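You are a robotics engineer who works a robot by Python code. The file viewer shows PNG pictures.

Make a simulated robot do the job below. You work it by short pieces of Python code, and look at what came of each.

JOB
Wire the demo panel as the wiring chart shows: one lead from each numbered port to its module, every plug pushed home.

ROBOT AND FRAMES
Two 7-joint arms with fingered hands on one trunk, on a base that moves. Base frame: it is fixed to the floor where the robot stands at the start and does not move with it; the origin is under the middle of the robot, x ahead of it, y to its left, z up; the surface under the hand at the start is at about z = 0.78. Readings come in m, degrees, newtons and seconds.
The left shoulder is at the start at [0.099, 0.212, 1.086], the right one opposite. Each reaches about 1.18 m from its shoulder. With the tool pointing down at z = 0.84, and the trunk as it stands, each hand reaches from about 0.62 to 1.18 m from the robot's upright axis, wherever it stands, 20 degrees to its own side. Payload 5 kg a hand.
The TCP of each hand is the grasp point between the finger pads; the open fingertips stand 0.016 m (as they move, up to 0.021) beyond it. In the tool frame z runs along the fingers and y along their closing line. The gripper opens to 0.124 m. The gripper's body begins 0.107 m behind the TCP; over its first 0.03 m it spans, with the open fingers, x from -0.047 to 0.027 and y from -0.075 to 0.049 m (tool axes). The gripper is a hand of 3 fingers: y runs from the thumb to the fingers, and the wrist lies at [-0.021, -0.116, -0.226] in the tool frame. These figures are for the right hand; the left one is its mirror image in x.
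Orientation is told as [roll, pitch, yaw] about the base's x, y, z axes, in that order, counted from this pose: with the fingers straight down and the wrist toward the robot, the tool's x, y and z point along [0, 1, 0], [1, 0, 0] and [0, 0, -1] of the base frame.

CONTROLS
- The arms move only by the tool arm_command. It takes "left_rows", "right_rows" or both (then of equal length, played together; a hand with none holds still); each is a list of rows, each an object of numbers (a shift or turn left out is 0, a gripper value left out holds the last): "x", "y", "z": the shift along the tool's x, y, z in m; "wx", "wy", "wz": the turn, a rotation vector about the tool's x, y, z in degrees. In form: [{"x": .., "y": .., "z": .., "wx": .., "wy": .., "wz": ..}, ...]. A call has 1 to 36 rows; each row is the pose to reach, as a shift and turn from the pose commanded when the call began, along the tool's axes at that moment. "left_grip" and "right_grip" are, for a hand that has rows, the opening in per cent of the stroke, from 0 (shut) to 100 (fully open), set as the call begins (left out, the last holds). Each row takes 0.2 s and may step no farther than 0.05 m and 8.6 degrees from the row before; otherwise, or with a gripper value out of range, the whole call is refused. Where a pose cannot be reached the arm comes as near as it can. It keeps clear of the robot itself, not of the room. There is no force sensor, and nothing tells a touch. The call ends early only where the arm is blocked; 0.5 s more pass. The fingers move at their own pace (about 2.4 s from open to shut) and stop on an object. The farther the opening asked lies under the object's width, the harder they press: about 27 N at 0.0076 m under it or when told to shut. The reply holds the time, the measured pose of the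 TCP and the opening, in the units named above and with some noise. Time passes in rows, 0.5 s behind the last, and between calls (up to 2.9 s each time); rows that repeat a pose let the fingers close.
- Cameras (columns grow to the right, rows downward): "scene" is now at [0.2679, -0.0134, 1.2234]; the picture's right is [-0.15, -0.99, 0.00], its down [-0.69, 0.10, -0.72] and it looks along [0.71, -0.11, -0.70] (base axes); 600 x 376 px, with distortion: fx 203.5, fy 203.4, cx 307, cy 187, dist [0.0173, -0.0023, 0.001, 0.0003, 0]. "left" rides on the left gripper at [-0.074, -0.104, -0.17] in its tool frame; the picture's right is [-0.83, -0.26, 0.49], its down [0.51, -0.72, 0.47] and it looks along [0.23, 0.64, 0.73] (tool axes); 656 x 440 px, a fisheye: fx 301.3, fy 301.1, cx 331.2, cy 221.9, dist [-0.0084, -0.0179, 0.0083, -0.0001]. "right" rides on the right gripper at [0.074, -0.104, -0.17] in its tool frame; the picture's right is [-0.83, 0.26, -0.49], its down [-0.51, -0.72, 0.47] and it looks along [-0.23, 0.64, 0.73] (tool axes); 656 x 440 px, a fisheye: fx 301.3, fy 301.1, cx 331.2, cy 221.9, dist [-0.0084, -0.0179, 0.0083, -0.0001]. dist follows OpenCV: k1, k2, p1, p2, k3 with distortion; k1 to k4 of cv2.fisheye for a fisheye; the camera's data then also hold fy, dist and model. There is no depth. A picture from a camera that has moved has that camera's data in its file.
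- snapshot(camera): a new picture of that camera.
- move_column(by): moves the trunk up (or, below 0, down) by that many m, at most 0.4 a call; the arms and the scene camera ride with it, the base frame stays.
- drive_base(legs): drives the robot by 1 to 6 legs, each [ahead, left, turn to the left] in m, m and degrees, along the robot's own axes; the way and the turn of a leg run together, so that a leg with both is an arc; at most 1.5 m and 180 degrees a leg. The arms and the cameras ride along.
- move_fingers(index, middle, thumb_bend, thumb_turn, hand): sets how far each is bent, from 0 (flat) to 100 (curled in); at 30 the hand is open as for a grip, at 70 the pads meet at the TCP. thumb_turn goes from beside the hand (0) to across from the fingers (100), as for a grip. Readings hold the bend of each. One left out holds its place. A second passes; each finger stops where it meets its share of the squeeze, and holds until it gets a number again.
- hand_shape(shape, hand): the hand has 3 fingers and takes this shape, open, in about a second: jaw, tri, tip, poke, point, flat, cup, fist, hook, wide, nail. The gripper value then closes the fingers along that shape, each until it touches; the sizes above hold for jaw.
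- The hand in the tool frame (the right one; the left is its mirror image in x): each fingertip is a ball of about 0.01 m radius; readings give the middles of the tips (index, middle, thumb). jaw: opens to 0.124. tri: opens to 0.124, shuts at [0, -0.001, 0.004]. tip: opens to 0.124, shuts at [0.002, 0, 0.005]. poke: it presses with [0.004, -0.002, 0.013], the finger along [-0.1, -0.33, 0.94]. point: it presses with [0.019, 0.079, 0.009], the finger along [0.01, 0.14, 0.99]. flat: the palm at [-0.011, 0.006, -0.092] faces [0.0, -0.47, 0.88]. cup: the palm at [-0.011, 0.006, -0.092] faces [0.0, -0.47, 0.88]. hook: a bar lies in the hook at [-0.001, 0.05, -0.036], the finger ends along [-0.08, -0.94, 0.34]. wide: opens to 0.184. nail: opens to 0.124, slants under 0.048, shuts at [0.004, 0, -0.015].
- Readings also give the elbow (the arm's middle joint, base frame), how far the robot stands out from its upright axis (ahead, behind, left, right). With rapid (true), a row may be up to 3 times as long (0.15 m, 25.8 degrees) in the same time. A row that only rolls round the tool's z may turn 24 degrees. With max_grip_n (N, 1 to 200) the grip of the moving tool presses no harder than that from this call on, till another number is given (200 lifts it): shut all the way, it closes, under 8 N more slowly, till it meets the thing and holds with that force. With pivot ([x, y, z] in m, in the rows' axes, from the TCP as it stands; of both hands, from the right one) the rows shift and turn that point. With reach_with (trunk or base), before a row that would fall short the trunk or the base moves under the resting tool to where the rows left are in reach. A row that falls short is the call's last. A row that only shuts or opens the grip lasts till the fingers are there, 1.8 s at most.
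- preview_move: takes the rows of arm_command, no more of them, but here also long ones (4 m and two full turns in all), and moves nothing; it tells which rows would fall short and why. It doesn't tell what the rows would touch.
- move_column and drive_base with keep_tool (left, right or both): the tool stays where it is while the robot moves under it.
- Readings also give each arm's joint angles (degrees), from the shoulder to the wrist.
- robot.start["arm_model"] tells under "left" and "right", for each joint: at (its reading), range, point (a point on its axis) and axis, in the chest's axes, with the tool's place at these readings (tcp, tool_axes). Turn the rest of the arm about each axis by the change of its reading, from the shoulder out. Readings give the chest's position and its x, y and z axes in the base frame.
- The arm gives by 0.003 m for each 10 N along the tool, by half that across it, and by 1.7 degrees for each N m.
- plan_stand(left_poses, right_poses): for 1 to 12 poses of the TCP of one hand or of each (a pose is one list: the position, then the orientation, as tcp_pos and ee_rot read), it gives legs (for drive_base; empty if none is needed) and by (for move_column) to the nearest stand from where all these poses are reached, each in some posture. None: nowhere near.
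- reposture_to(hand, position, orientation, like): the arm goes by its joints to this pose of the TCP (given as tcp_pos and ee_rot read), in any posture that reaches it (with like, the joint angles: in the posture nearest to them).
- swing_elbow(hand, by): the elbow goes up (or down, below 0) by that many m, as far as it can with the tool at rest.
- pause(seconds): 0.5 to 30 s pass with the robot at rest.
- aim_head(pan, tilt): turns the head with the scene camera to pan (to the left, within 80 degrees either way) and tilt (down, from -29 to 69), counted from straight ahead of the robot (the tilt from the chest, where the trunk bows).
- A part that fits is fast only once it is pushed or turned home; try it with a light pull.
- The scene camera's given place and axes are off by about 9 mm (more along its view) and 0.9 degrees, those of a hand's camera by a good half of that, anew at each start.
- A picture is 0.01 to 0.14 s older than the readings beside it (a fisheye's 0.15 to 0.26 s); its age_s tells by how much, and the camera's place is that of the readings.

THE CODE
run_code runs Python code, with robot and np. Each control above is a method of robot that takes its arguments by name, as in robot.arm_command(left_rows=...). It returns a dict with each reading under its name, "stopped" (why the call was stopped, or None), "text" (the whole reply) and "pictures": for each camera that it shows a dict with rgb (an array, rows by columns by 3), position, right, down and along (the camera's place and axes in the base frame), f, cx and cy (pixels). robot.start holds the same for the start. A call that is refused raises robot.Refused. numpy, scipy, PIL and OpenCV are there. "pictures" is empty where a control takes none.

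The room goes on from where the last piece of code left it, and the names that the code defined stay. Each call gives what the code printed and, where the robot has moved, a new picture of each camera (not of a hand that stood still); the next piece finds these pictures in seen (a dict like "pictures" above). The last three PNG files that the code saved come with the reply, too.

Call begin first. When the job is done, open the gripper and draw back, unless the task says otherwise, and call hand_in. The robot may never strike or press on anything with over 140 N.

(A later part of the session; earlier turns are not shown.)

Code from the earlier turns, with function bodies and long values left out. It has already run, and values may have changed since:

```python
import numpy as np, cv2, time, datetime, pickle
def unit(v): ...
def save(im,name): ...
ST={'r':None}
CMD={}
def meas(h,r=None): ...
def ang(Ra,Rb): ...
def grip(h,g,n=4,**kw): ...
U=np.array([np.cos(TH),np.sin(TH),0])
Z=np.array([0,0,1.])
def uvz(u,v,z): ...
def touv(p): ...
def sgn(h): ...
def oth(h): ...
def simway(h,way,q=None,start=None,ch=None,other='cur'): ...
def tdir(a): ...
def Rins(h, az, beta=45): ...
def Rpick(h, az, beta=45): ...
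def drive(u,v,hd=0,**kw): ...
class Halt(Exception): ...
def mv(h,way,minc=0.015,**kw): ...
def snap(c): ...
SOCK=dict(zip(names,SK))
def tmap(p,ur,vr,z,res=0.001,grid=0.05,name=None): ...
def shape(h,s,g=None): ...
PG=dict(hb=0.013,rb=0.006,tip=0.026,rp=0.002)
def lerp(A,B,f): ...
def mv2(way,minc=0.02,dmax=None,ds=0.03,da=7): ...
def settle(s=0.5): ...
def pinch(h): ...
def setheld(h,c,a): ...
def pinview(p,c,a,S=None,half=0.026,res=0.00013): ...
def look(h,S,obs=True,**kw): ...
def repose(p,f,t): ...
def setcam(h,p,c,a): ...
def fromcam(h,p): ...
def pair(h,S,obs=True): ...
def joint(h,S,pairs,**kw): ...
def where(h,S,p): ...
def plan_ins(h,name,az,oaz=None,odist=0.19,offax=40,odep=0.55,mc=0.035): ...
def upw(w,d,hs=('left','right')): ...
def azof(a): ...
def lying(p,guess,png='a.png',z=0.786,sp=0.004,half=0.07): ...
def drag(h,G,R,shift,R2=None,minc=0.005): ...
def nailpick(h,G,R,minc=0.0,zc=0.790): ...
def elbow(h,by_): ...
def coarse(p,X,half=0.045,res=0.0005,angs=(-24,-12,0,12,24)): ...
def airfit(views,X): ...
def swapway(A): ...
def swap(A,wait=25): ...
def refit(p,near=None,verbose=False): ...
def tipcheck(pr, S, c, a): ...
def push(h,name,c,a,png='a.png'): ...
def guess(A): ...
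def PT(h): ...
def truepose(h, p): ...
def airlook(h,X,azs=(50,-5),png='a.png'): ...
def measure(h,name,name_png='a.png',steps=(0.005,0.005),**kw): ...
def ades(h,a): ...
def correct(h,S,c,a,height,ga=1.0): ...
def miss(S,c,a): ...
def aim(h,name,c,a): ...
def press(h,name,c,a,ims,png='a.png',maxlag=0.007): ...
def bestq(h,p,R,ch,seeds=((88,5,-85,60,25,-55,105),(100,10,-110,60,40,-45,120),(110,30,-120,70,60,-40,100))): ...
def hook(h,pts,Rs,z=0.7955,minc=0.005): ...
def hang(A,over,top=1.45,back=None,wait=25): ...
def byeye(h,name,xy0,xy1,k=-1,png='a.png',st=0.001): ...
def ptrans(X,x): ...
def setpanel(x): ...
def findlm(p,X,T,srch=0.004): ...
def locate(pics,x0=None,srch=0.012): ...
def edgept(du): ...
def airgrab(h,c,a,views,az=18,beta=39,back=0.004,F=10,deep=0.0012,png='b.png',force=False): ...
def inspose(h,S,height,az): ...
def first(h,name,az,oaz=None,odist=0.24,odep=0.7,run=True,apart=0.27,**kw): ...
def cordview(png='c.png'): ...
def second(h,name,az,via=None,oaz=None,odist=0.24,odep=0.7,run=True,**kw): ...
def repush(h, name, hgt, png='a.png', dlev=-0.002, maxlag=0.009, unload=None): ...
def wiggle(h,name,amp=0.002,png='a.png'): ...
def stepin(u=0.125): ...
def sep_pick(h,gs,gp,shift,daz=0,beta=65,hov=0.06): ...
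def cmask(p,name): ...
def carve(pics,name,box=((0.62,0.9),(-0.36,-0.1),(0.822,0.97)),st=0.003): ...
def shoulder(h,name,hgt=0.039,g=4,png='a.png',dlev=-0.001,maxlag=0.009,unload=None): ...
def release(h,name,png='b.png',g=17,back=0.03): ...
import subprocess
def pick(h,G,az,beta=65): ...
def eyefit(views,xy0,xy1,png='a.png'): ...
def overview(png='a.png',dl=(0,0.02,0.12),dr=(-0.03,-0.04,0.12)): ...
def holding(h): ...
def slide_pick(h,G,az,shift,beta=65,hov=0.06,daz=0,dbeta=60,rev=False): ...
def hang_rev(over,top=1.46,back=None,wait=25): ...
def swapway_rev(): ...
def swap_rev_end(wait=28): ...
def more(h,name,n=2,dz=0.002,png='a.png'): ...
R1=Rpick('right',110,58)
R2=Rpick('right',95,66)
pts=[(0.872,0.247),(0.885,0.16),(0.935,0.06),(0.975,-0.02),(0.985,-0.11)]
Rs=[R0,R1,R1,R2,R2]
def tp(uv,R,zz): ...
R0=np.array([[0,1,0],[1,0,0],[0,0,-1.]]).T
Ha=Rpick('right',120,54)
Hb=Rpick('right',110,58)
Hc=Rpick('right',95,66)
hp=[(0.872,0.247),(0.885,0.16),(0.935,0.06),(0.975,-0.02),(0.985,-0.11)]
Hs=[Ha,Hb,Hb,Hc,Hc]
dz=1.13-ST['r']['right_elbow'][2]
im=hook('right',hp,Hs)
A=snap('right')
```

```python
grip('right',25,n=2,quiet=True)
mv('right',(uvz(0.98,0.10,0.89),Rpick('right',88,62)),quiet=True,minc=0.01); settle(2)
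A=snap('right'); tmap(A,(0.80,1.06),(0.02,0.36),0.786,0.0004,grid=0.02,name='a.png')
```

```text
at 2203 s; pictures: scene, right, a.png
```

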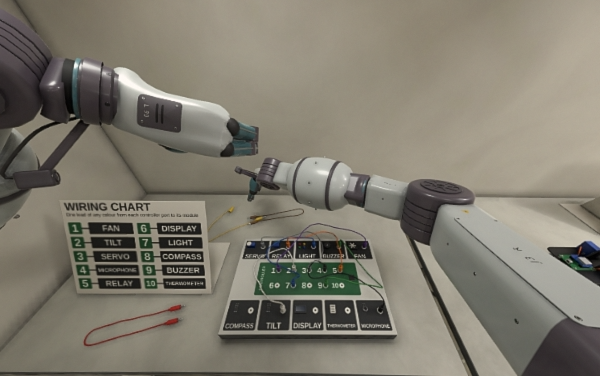

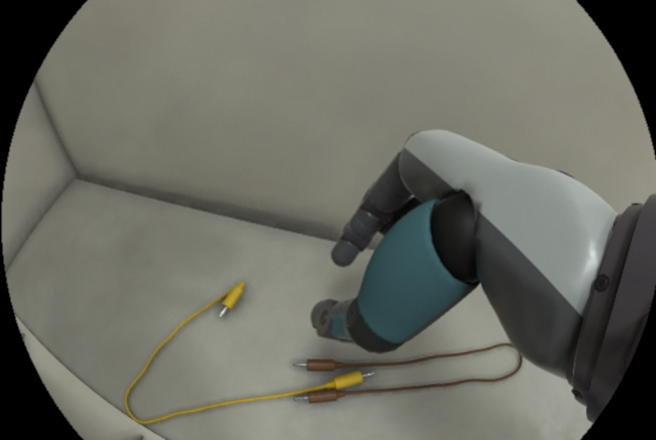

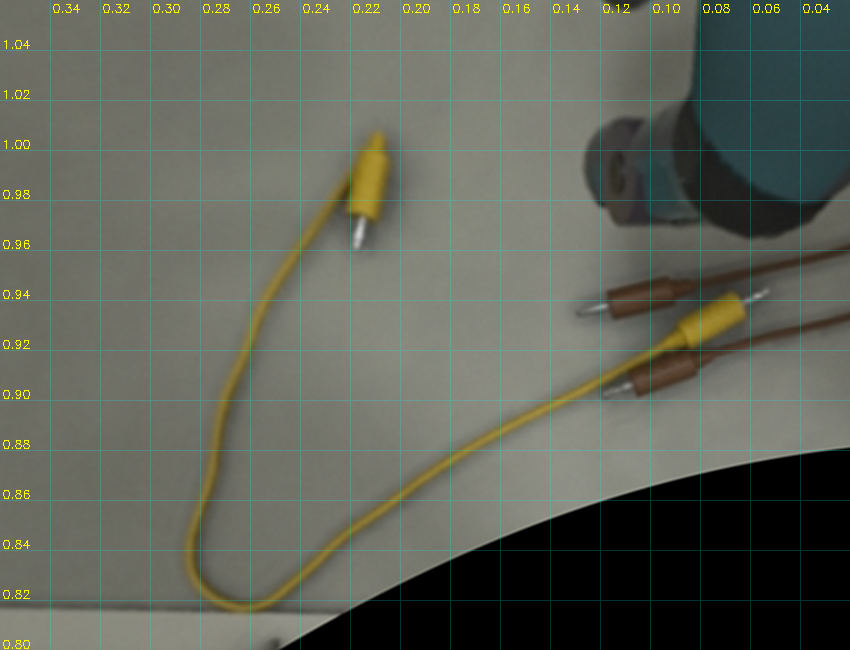

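```python
mv('right',(uvz(0.95,0.06,0.88),Rpick('right',98,62)),quiet=True,minc=0.01); settle()
(Ga,aza),(Gb,azb),(Gy,azy)=lying(snap('right'),[(0.941,0.124,101),(0.911,0.114,108),(0.932,0.096,-62)],png='b.png',sp=0.002,half=0.06)
G3,az3=slide_pick('right',Ga+0.004*tdir(aza)+0.0015*U,aza,uvz(0.062,-0.008,0),beta=66,dbeta=62)
```

```text
plug [0.9395 0.1183 0.786 ] 90.2 2.1
plug [0.9077 0.1097 0.786 ] 102.1 2.9
plug [0.9302 0.0988 0.786 ] -71.8 3.1
drag w 0.0107 z 0.7975
plug [0.9926 0.093  0.786 ] 76.9 4.2
at 2217 s; pictures: scene, right, b.png, a.png
```

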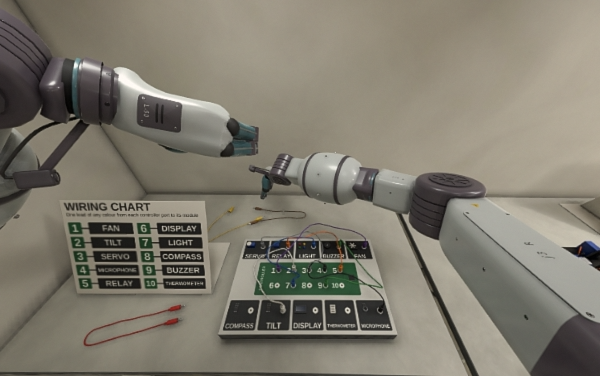

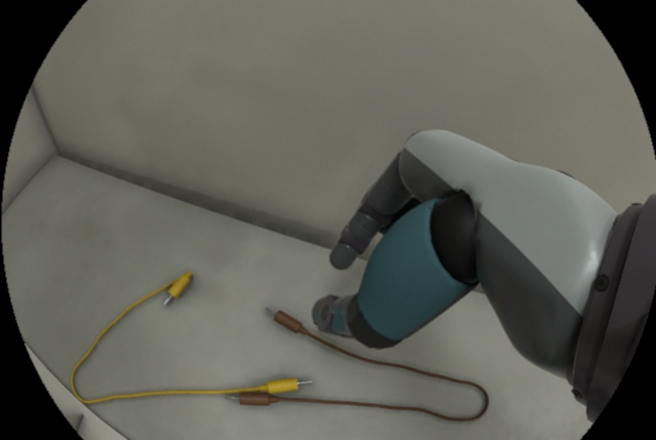

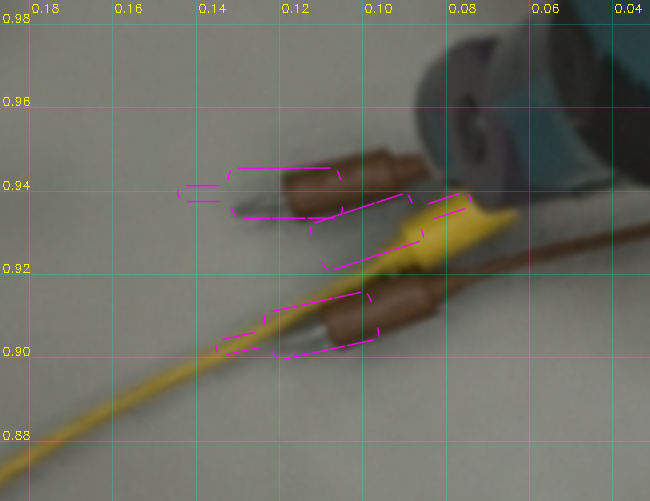

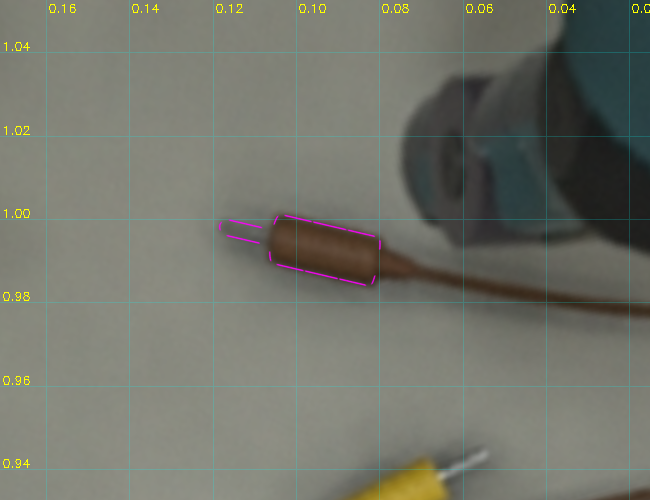

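```python
G3,az3=slide_pick('right',G3,az3,uvz(0.016,0.0,0),beta=66,dbeta=62)
pick('right',G3,az3,beta=66)
```

```text
drag w 0.0103 z 0.7983
plug [1.0042 0.0915 0.786 ] 78.4 5.0
tips [[1.0257, 0.0866, 0.7903], [0.983, 0.0935, 0.7911]]
pick w 0.0069 0.0041 [[0.0058, 0.0095, -0.0141], [0.0033, -0.0163, -0.0162]]
at 2241 s; pictures: scene, right, a.png, b.png
```

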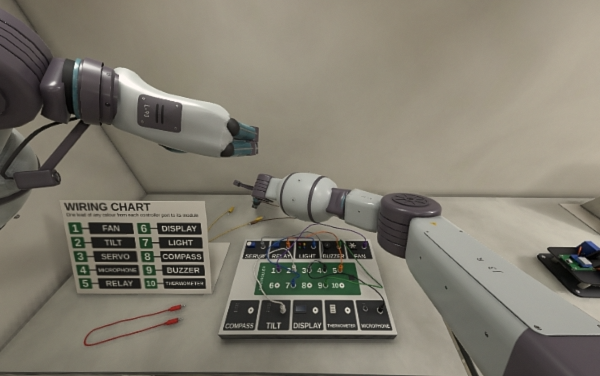

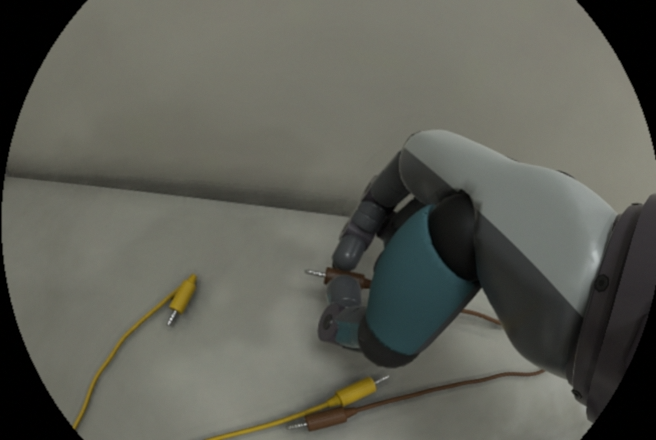

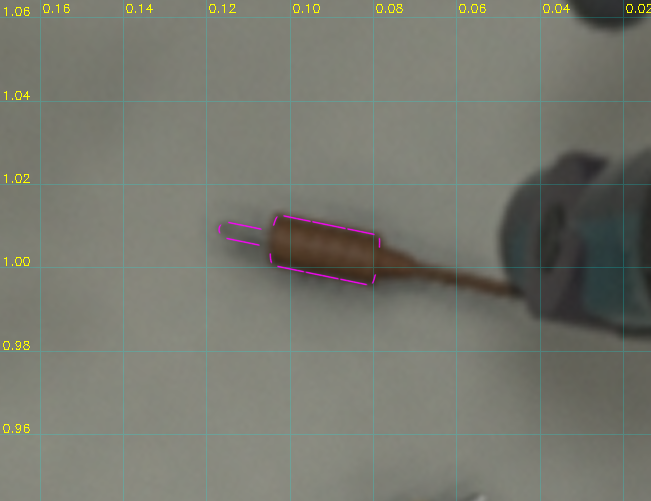

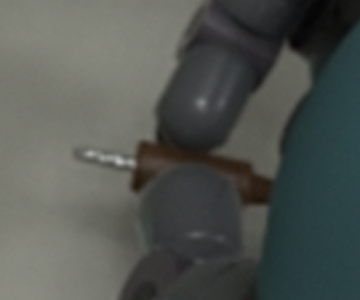

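```python
def hang(A,over,top=1.45,back=None,wait=28):
    B=oth(A); s=sgn(A); m=lambda v: -0.14+s*(v+0.14); Rh=Rpick(A,50*s,15)
    mv(A,(uvz(over[0]+0.02,over[1],1.02),Rpick(A,62*s,52)),ds=0.02,quiet=True,minc=0.01)
    if back is not None: drive(back,-0.116,0,keep_tool=A)
    mv(B,(uvz(0.56,m(0.04),1.10),Rins(B,-30*s,45)),quiet=True); shape(B,'tip',35)
    mv(A,[(uvz(over[0],over[1],1.20),Rpick(A,58*s,35)),(uvz(over[0],over[1],1.45),Rh)],ds=0.02,quiet=True); settle(1.0)
    p=uvz(0.73,m(-0.10),top); mv(A,(p,Rh),ds=np.linalg.norm(p-CMD[A][0])/19.99,quiet=True); settle(wait)
    return pinch(A)+uvz(-0.008,-0.017*s,-0.456)
X=hang('right',(0.92,0.01),back=-0.04); holding('right')
c,a,views=airlook('left',X)
```

```text
base [-0.039 -0.12  -0.5  ]
hang [ 0.7091 -0.1221  0.9964] [-0.01   0.024 -1.   ] 7.08 coarse [2.0, 2.1] [array([ 1.6, -0.7]), array([-1.8, -0.2])] moved [-0.  2. -5.]
at 2297 s; pictures: scene, right, left, a.png
```

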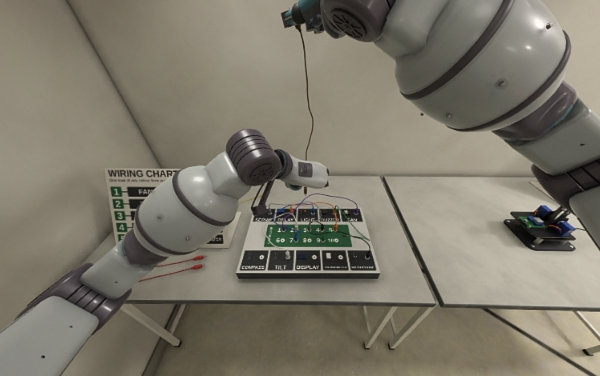

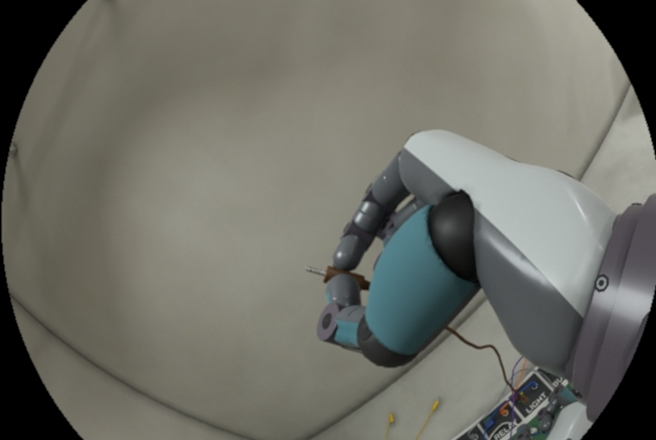

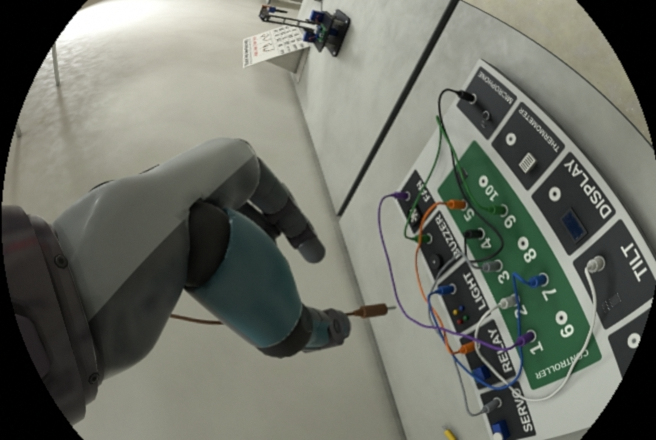

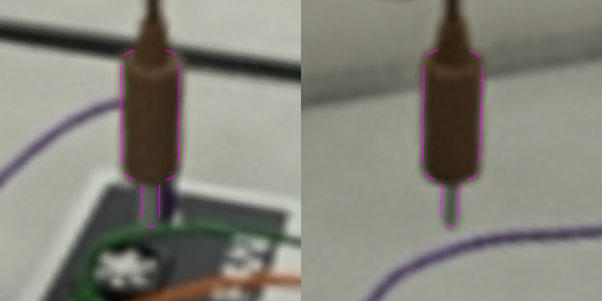

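```python
def grab2(h,c,a,views,**kw):
    for k in range(3):
        try:
            airgrab(h,c,a,views,**kw); holding(h); return
        except Halt as e:
            if 'not where' not in str(e) or k==2: raise
            print(e); settle(15); c,a,views=airlook(h,c+0.004*Z)
grab2('left',c,a,views)
X=swap('right')
c,a,views=airlook('right',X)
```

```text
grab left beta 39 seen off [-1.1 -1.   0.3] err [ 0.4 -0.2  0.5] [[-0.0036, 0.0106, 0.0048], [0.0006, -0.0154, 0.004]]
mv2 [ 0.74  -0.11   1.409] [ 103.   20.  -34.   67.  121. -101. -119.] [ 0.729 -0.139  1.01 ] [  71.   38.  -48.   96.  102.  -58. -115.]
widths 0.0036 0.0046
guess [ 0.729 -0.127  1.009] [ 0.711 -0.117  1.017] 1.1
hang [ 0.7086 -0.1251  1.0197] [-0.059 -0.29  -0.955] 6.51 coarse [2.0, 1.8] [array([-0.5, -0.2]), array([ 0.5, -0.1])] moved [-2. -8.  3.]
at 2357 s; pictures: scene, right, left, b.png, a.png
```

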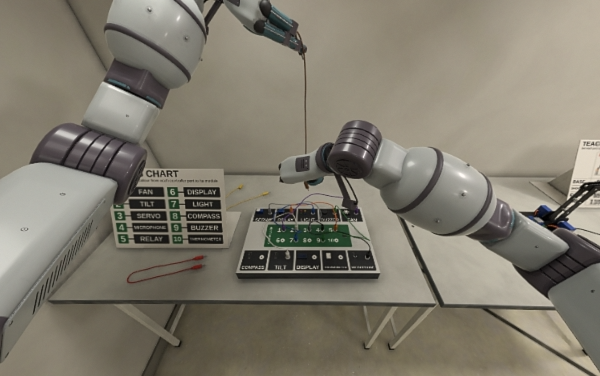

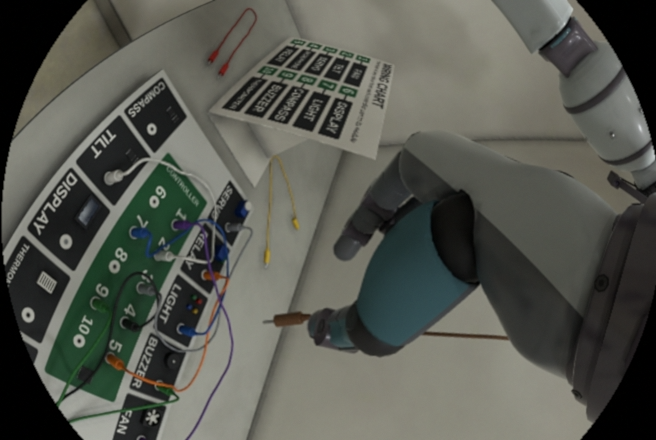

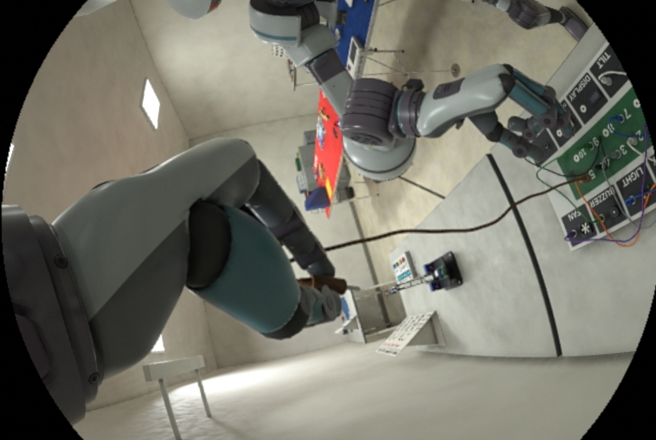

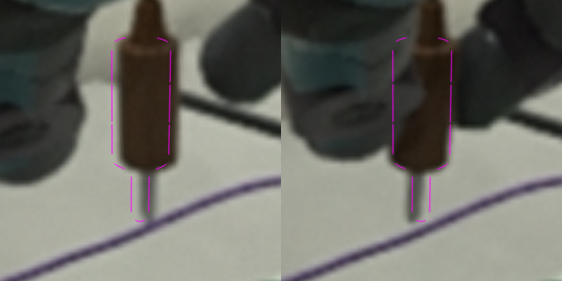

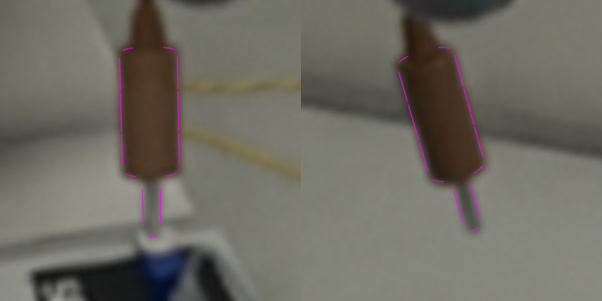

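```python
grab2('right',c,a,views,az=18)
w=first('right','8',0,run=False)
for x in w: print({k:touv(v[0]).round(3).tolist() for k,v in x.items()})
mv2(w[:3],dmax=0.42,minc=0.008)
cordview('a.png')
```

```text
grab right beta 43 seen off [-0.1  0.  -0. ] err [0.2 0.4 0.5] [[0.0045, 0.0086, 0.0055], [-0.0004, -0.0172, 0.0035]]
ins [ 57.  44. -57. 118.  42. -37. -38.] 0.0001 {'table': (0.093, 'cam'), 'panel': (0.05, 'flange'), 'camself': (0.076, 'cam')}
view left cost 0.001 dist 0.240 dir [ 0.35 -0.74 -0.58] incam [ 0.64 -0.01  0.77] clear 0.040 [ 55.  42. -44. 107.  76. -24. -58.]
obs tcp [ 0.72  -0.079  0.966]
{'clear': 0.019, 'what': 'left camself:cam row 2', 'ikerr': 0.0, 'jm': {'left': 17, 'right': 20}, 'dmax': 0.358, 'ql': [50.0, 38.0, -36.0, 107.0, 75.0, -29.0, -61.0], 'qr': [57.0, 44.0, -57.0, 118.0, 42.0, -37.0, -38.0]}
{'left': [0.72, 0.02, 1.22], 'right': [0.72, -0.24, 1.08]}
{'left': [0.724, 0.053, 1.08], 'right': [0.724, -0.267, 1.06]}
{'right': [0.627, -0.136, 0.996], 'left': [0.72, -0.029, 1.056]}
{'right': [0.627, -0.136, 0.886], 'left': [0.72, -0.079, 0.966]}
mv2 [ 0.722 -0.028  1.056] [ 54.  43. -31. 111.  80. -35. -57.] [ 0.627 -0.137  0.996] [ 64.  45. -53. 124.  49. -46. -35.]
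at 2370 s; pictures: scene, right, left, b.png, a.png
```

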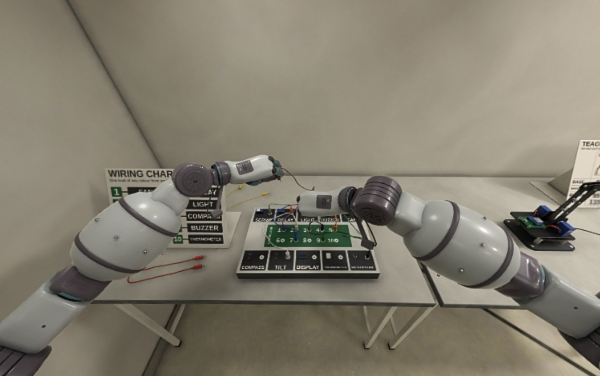

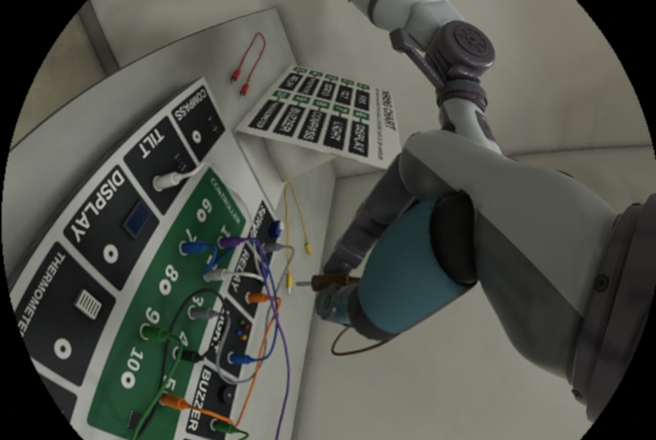

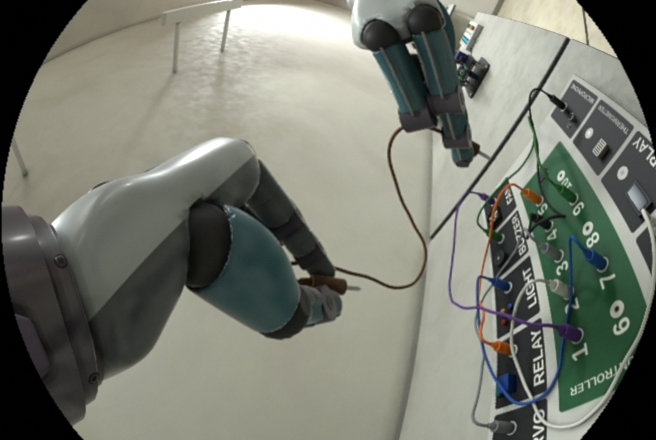

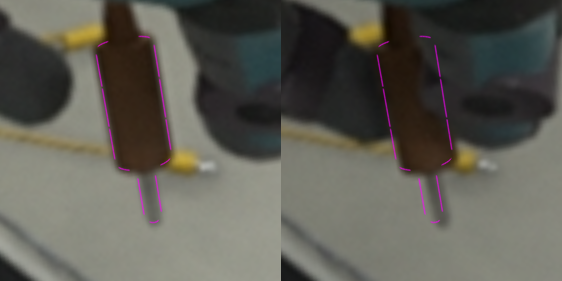

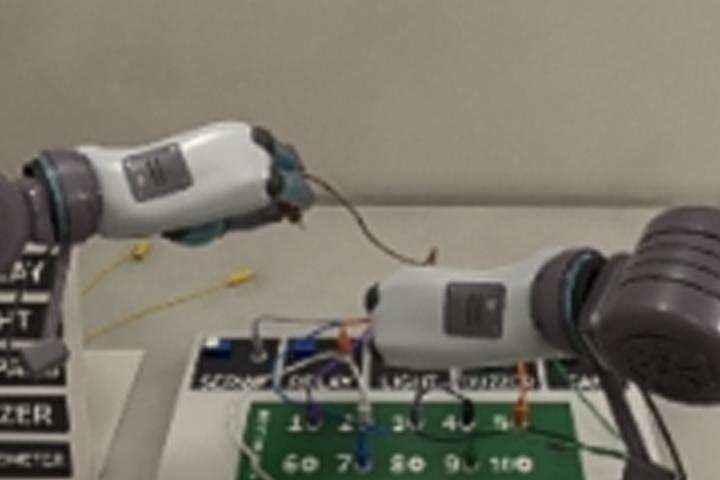

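```python
mv2(w[3:],dmax=0.42,minc=0.008)
c,a=measure('right','8')
```

```text
mv2 [ 0.722 -0.078  0.965] [ 50.  38. -36. 107.  76. -30. -62.] [ 0.626 -0.136  0.885] [ 56.  44. -56. 117.  43. -37. -39.]
pin [-3.  -1.  21.3] axis [-0.035  0.036 -0.999] s 2.3 [ 0.1  0.3  0.9  0.3 -0.7] a_tool [ 0.7  -0.12  0.7 ]
[[0.0032, 0.0092, 0.0068], [0.0007, -0.0163, 0.0027]] 0.0048
at 2374 s; pictures: scene, right, left, a.png
```

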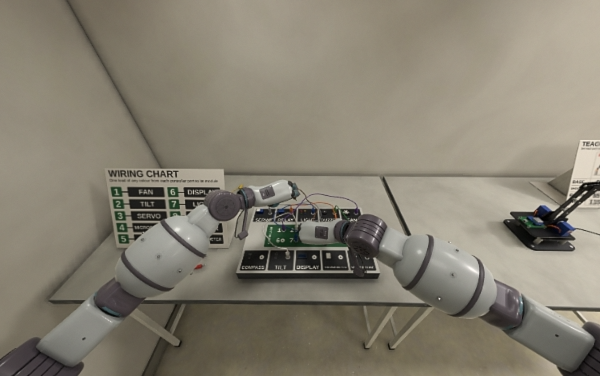

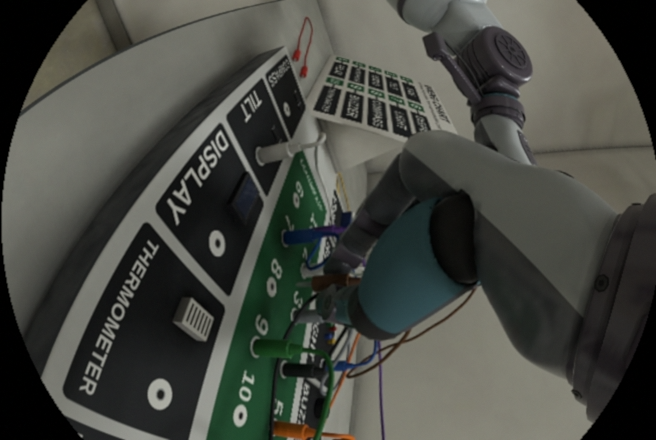

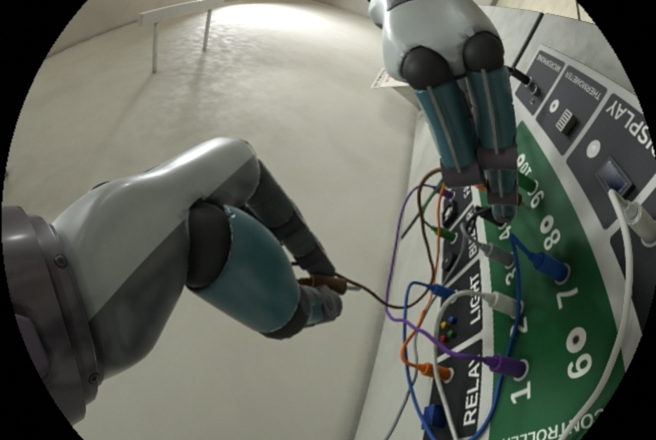

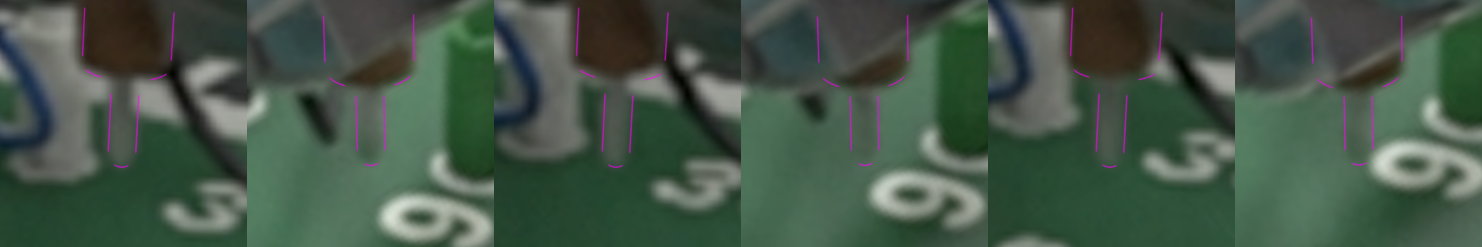

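```python
push('right','8',c,a)
```

```text
tip [0.4 0.  1.4] seen [(-0.8, 0.28), (0.5, 0.31)] fix [ 0.4 -0.5] axis [-0.03 -0.01 -1.  ]
tip [-0.1  0.1  0.8] seen [(-0.0, 0.29), (0.2, 0.29)] fix [ 0.2 -0. ] axis [-0.01 -0.01 -1.  ]
[([0.1, 0.4, -3.6], 0.5, -0.0003), ([0.3, 0.4, -7.5], 1.7, 0.0), ([-0.9, 0.6, -10.1], 4.0, -0.0032), ([-0.2, 0.7, -11.9], 6.3, -0.0046), ([0.1, 0.2, -13.7], 7.4, -0.0046), ([-0.0, -0.0, -17.6], 5.5, -0.0046), ([-0.0, 0.1, -17.7], 7.4, -0.0046)] 0.0017
at 2389 s; pictures: scene, right, a.png
```

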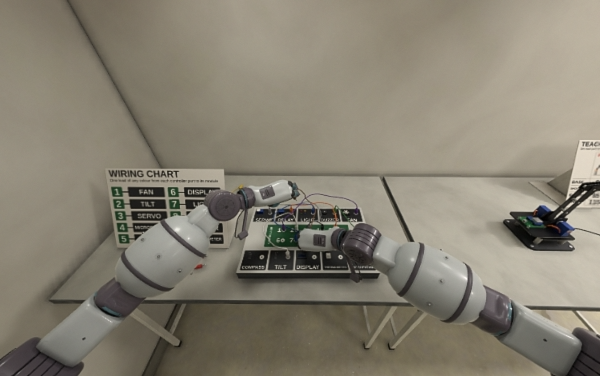

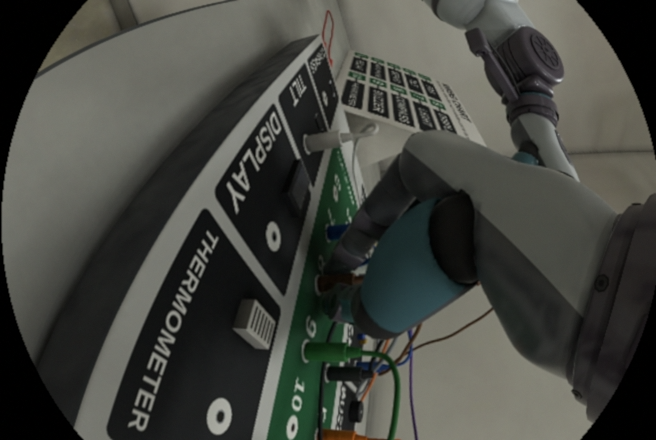

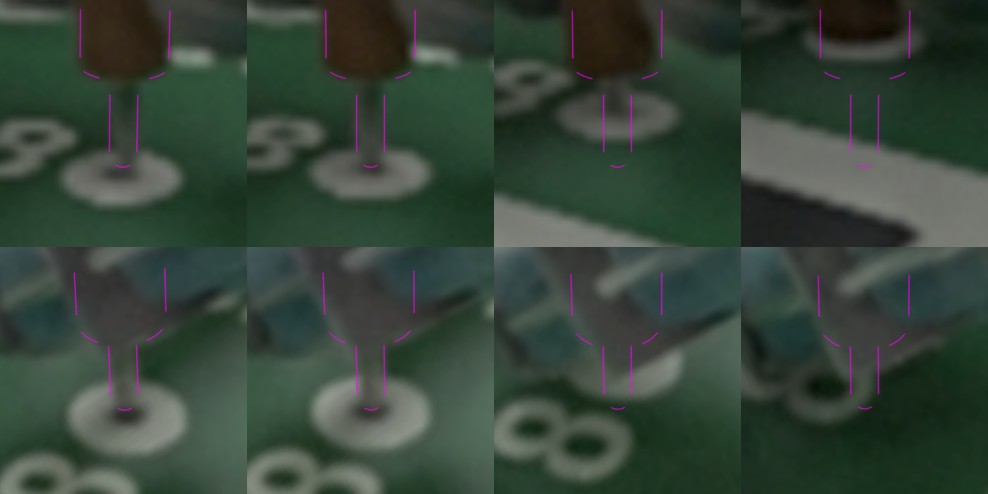

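```python
release('right','8')
w=second('left','COMPASS',0,run=False)
for x in w: print({k:touv(v[0]).round(3).tolist() for k,v in x.items()})
save(snap('left')['rgb'],'c.png')
```

```text
seat 8 [ 0.1  0.3 12.9] [ 0.001  0.004 -1.   ] 4.4
ins [ 37.  58. -36. 125.  62. -36. -56.] 0.0 {'table': (0.108, 'cam'), 'panel': (0.06, 'thumbb'), 'camself': (0.072, 'cam')}
view right cost 0.002 dist 0.244 dir [ 0.33  0.75 -0.57] incam [-0.65  0.03  0.76] clear 0.035 [ 51.  30. -45. 114.  57. -29. -52.]
obs tcp [ 0.638 -0.012  0.983]
{'clear': 0.064, 'what': 'right camself:cam row 10', 'ikerr': 0.0, 'jm': {'left': 14, 'right': 9}, 'dmax': 0.302, 'ql': [36.0, 57.0, -35.0, 125.0, 63.0, -36.0, -56.0], 'qr': [57.0, 35.0, -54.0, 114.0, 52.0, -22.0, -41.0]}
{'right': [0.568, -0.201, 1.08]}
{'left': [0.558, 0.03, 0.956]}
{'left': [0.558, 0.03, 0.886]}
{'right': [0.638, -0.012, 1.08]}
{'left': [0.558, 0.03, 0.886], 'right': [0.638, -0.012, 0.983]}
at 2394 s; pictures: scene, right, b.png, c.png
```

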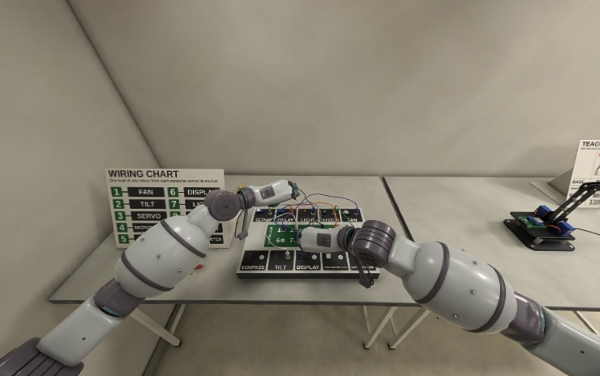

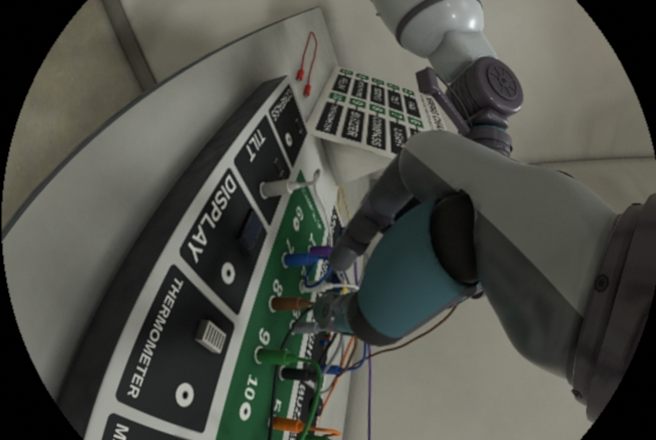

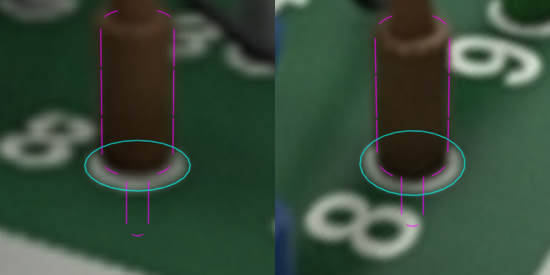

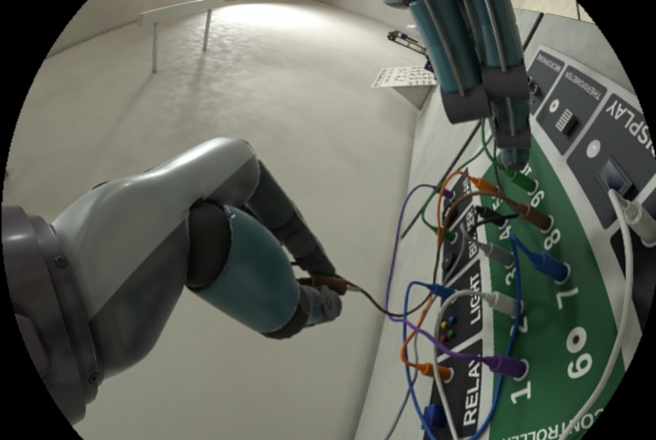

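```python
Rl=w[2]['left'][1]
mv2([{'right':(uvz(0.585,-0.17,0.98),CMD['right'][1])},{'right':(uvz(0.62,-0.24,1.08),CMD['right'][1])},{'left':(uvz(0.70,-0.05,1.06),lerp(CMD['left'],w[2]['left'],0.5)[1])},{'left':(uvz(0.58,0.03,1.0),Rl)},w[1],w[2]],minc=0.01,ds=0.025)
cordview('a.png')
```

```text
mv2 [0.557 0.03  0.884] [ 37.  58. -37. 125.  63. -35. -55.] [ 0.618 -0.239  1.082] [ 69.  58. -47. 128.  67. -46. -42.]
at 2400 s; pictures: scene, right, left, a.png
```

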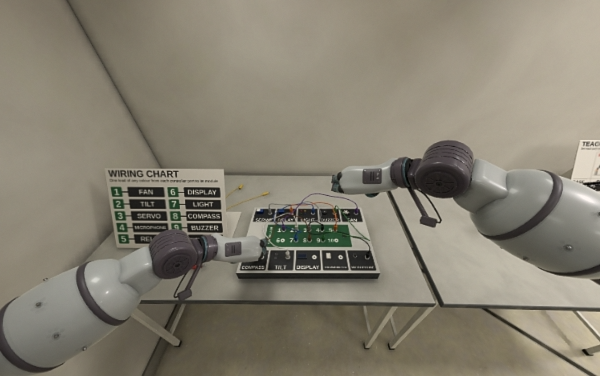

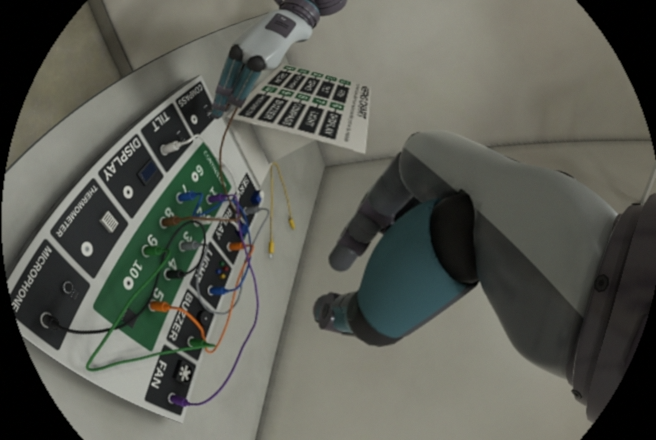

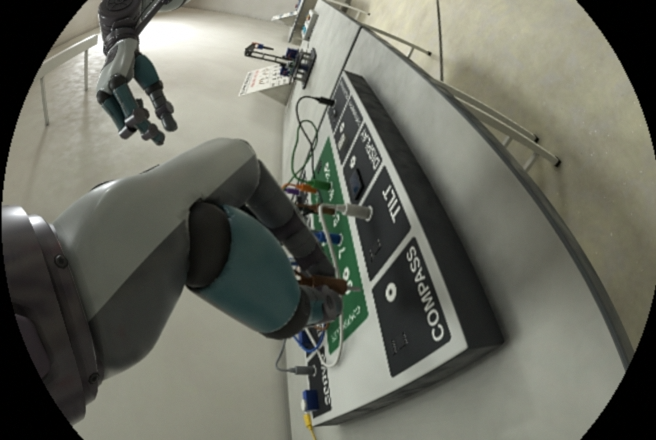

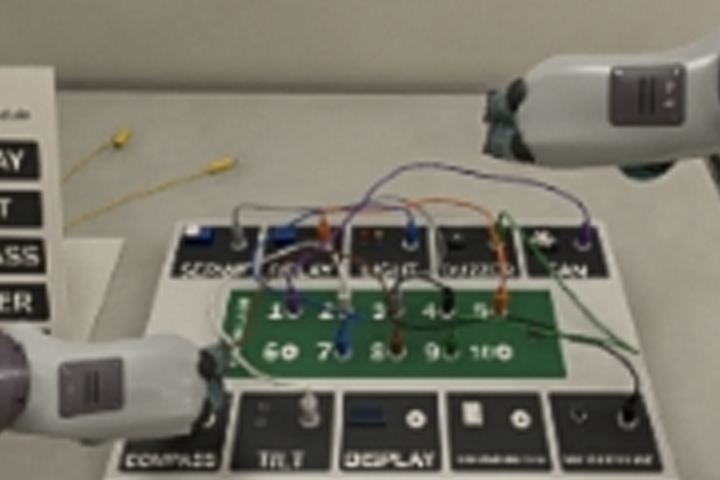

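```python
mv2(w[3:],minc=0.01,ds=0.025)
c,a=measure('left','COMPASS')
```

```text
mv2 [0.558 0.029 0.885] [ 37.  58. -37. 125.  62. -35. -55.] [ 0.639 -0.014  0.984] [ 58.  35. -54. 114.  52. -22. -41.]
pin [-1.5  1.7 18.3] axis [ 0.066  0.03  -0.997] s 2.5 [ 0.4 -0.3 -1.2  0.3  0.3] a_tool [-0.56 -0.19  0.8 ]
[[-0.004, 0.0103, 0.0061], [0.001, -0.0155, 0.0045]] 0.0037
at 2406 s; pictures: scene, right, left, a.png
```

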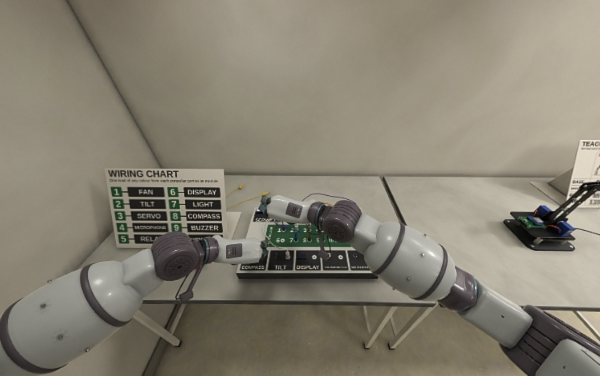

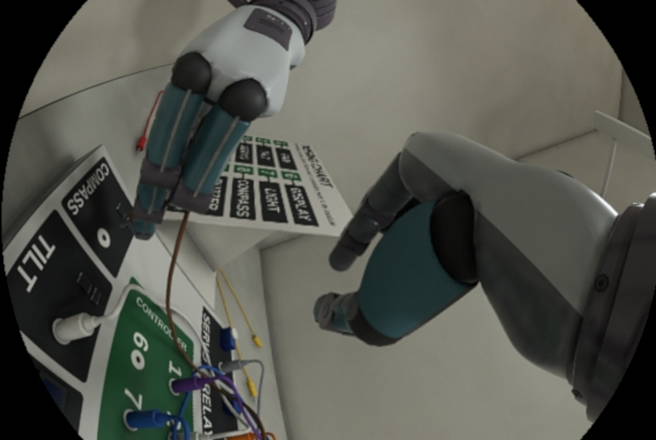

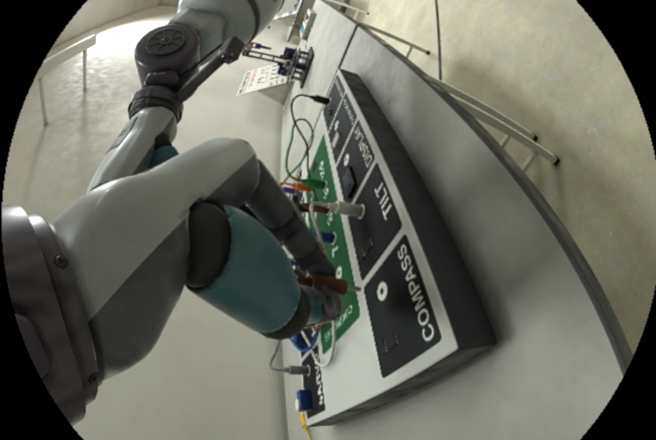

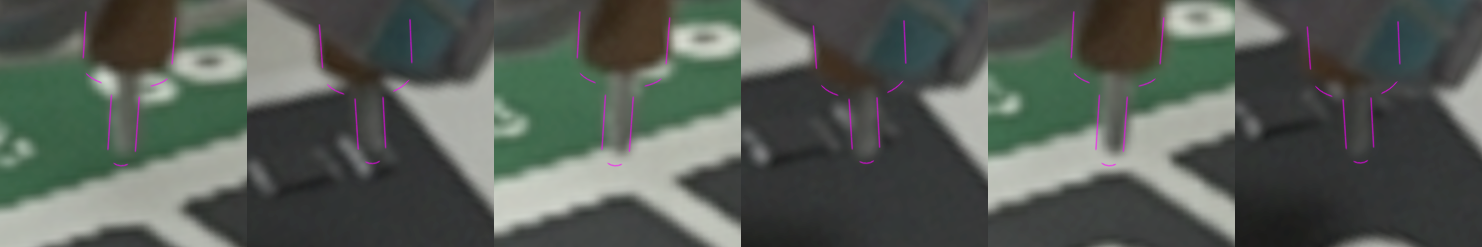

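```python
c,a=byeye('left','COMPASS',(126,152),(124,154),st=0.0006)
```

```text
eye [-1.9  1.  19.9] [array([ 0.1, -0.1]), array([0.1, 0. ])] [-0.06 -0.   -1.  ] 0.0301
pin [-2.1  1.1 18. ] axis [-0.013 -0.004 -1.   ] s 2.3 [ 0.7  0.  -0.6 -0.1  0.2] a_tool [-0.63 -0.16  0.76]
at 2406 s; pictures: a.png
```

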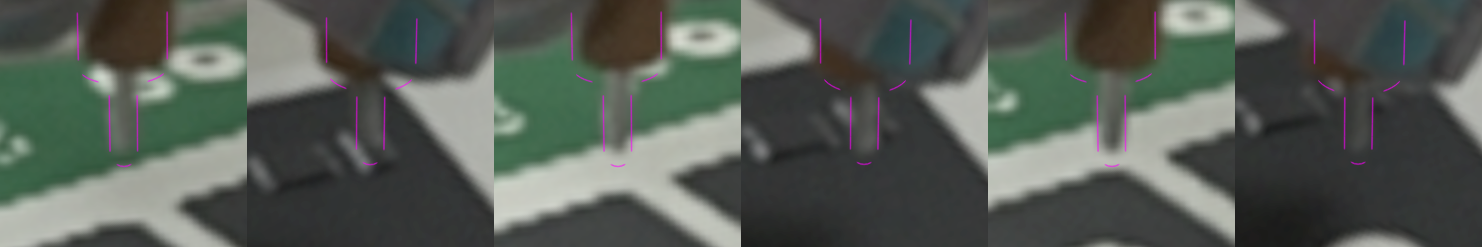

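```python
S=SOCK['COMPASS']; a=unit(uvz(0.045,0.015,-1)); c=S+uvz(-0.0019,0.001,0.0194)-PG['tip']*a
setcam('left',ST['prs'][-1][0],c,a); setheld('left',c,a)
save(np.hstack([pinview(p,c,a,half=0.016) for p in ST['prs'][-1]]),'b.png')
push('left','COMPASS',c,a)
```

```text
tip [0.7 0.5 1.2] seen [(1.0, 0.51), (-0.4, 0.23)] fix [0.  0.2] axis [ 0.01  0.   -1.  ]
tip [ 0.2 -0.5  1. ] seen [(-0.2, 0.53), (-0.3, 0.25)] fix [-0.1  0.1] axis [-0.    0.01 -1.  ]
[([-0.7, -0.3, -3.7], 0.4, 0.001), ([-0.1, 0.2, -8.0], 1.0, 0.001), ([-0.3, -0.4, -10.7], 3.3, 0.0022), ([0.3, -0.7, -15.3], 2.7, 0.0019), ([0.4, -0.3, -15.8], 5.2, 0.0019), ([0.5, -0.2, -16.1], 7.0, 0.0019), ([0.4, -0.3, -17.2], 7.8, 0.0047), ([0.2, -0.1, -18.3], 8.7, 0.0047)] 0.0024
at 2421 s; pictures: scene, left, b.png, a.png
```

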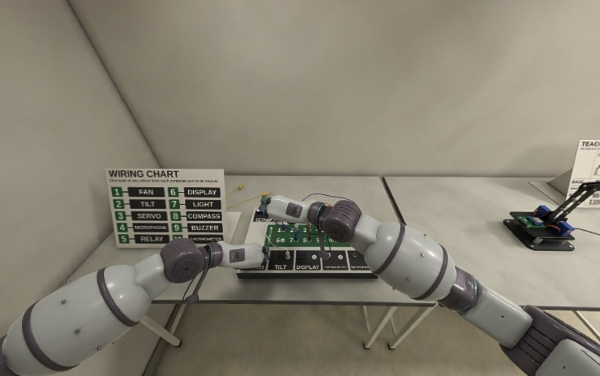

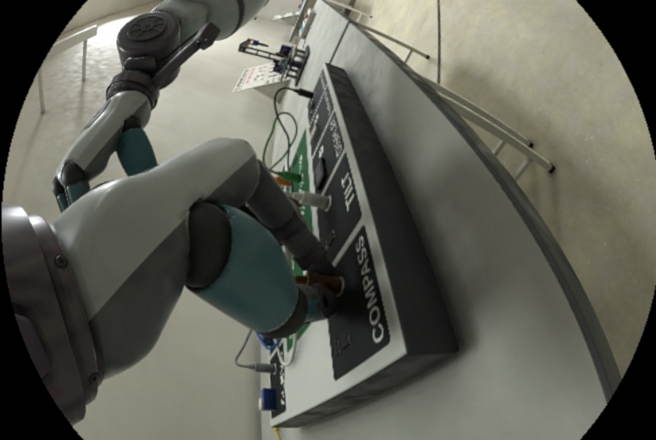

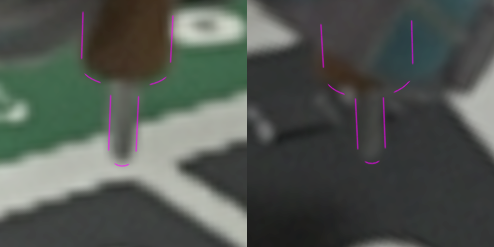

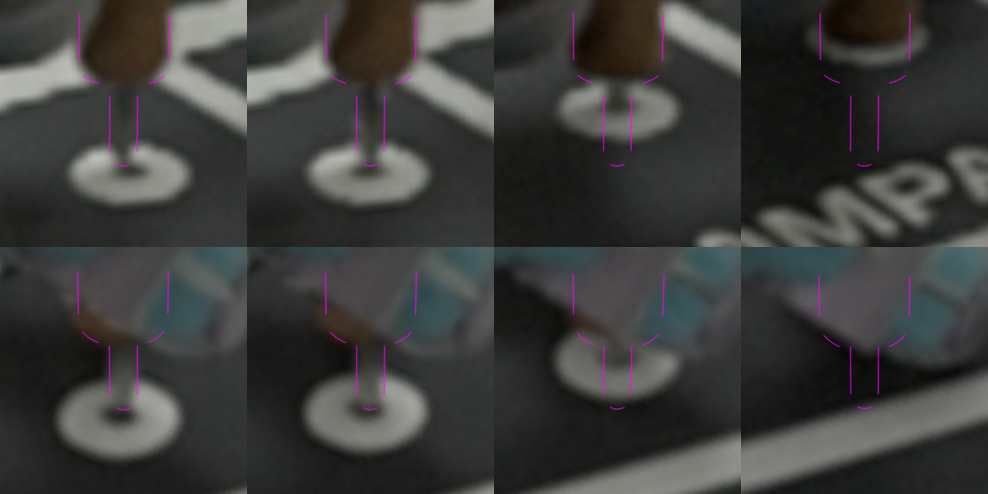

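```python
release('left','COMPASS',back=0.025,png='c.png')
overview('a.png',dl=(0.0,0.03,0.12),dr=(0,-0.10,0.10))
tmap(refit(snap('left')),(0.48,0.85),(-0.4,0.12),0.82,0.0006,grid=0,name='b.png')
```

```text
seat COMPASS [ 0.1 -0.3 12.6] [-0.009  0.025 -1.   ] 4.1
mv2 [0.6   0.03  1.201] [ 73.  56. -31. 126.  90. -66. -63.] [ 0.719 -0.248  1.1  ] [ 90.  49. -60. 102.  94. -62. -64.]
at 2431 s; pictures: scene, right, left, c.png, a.png, b.png
```

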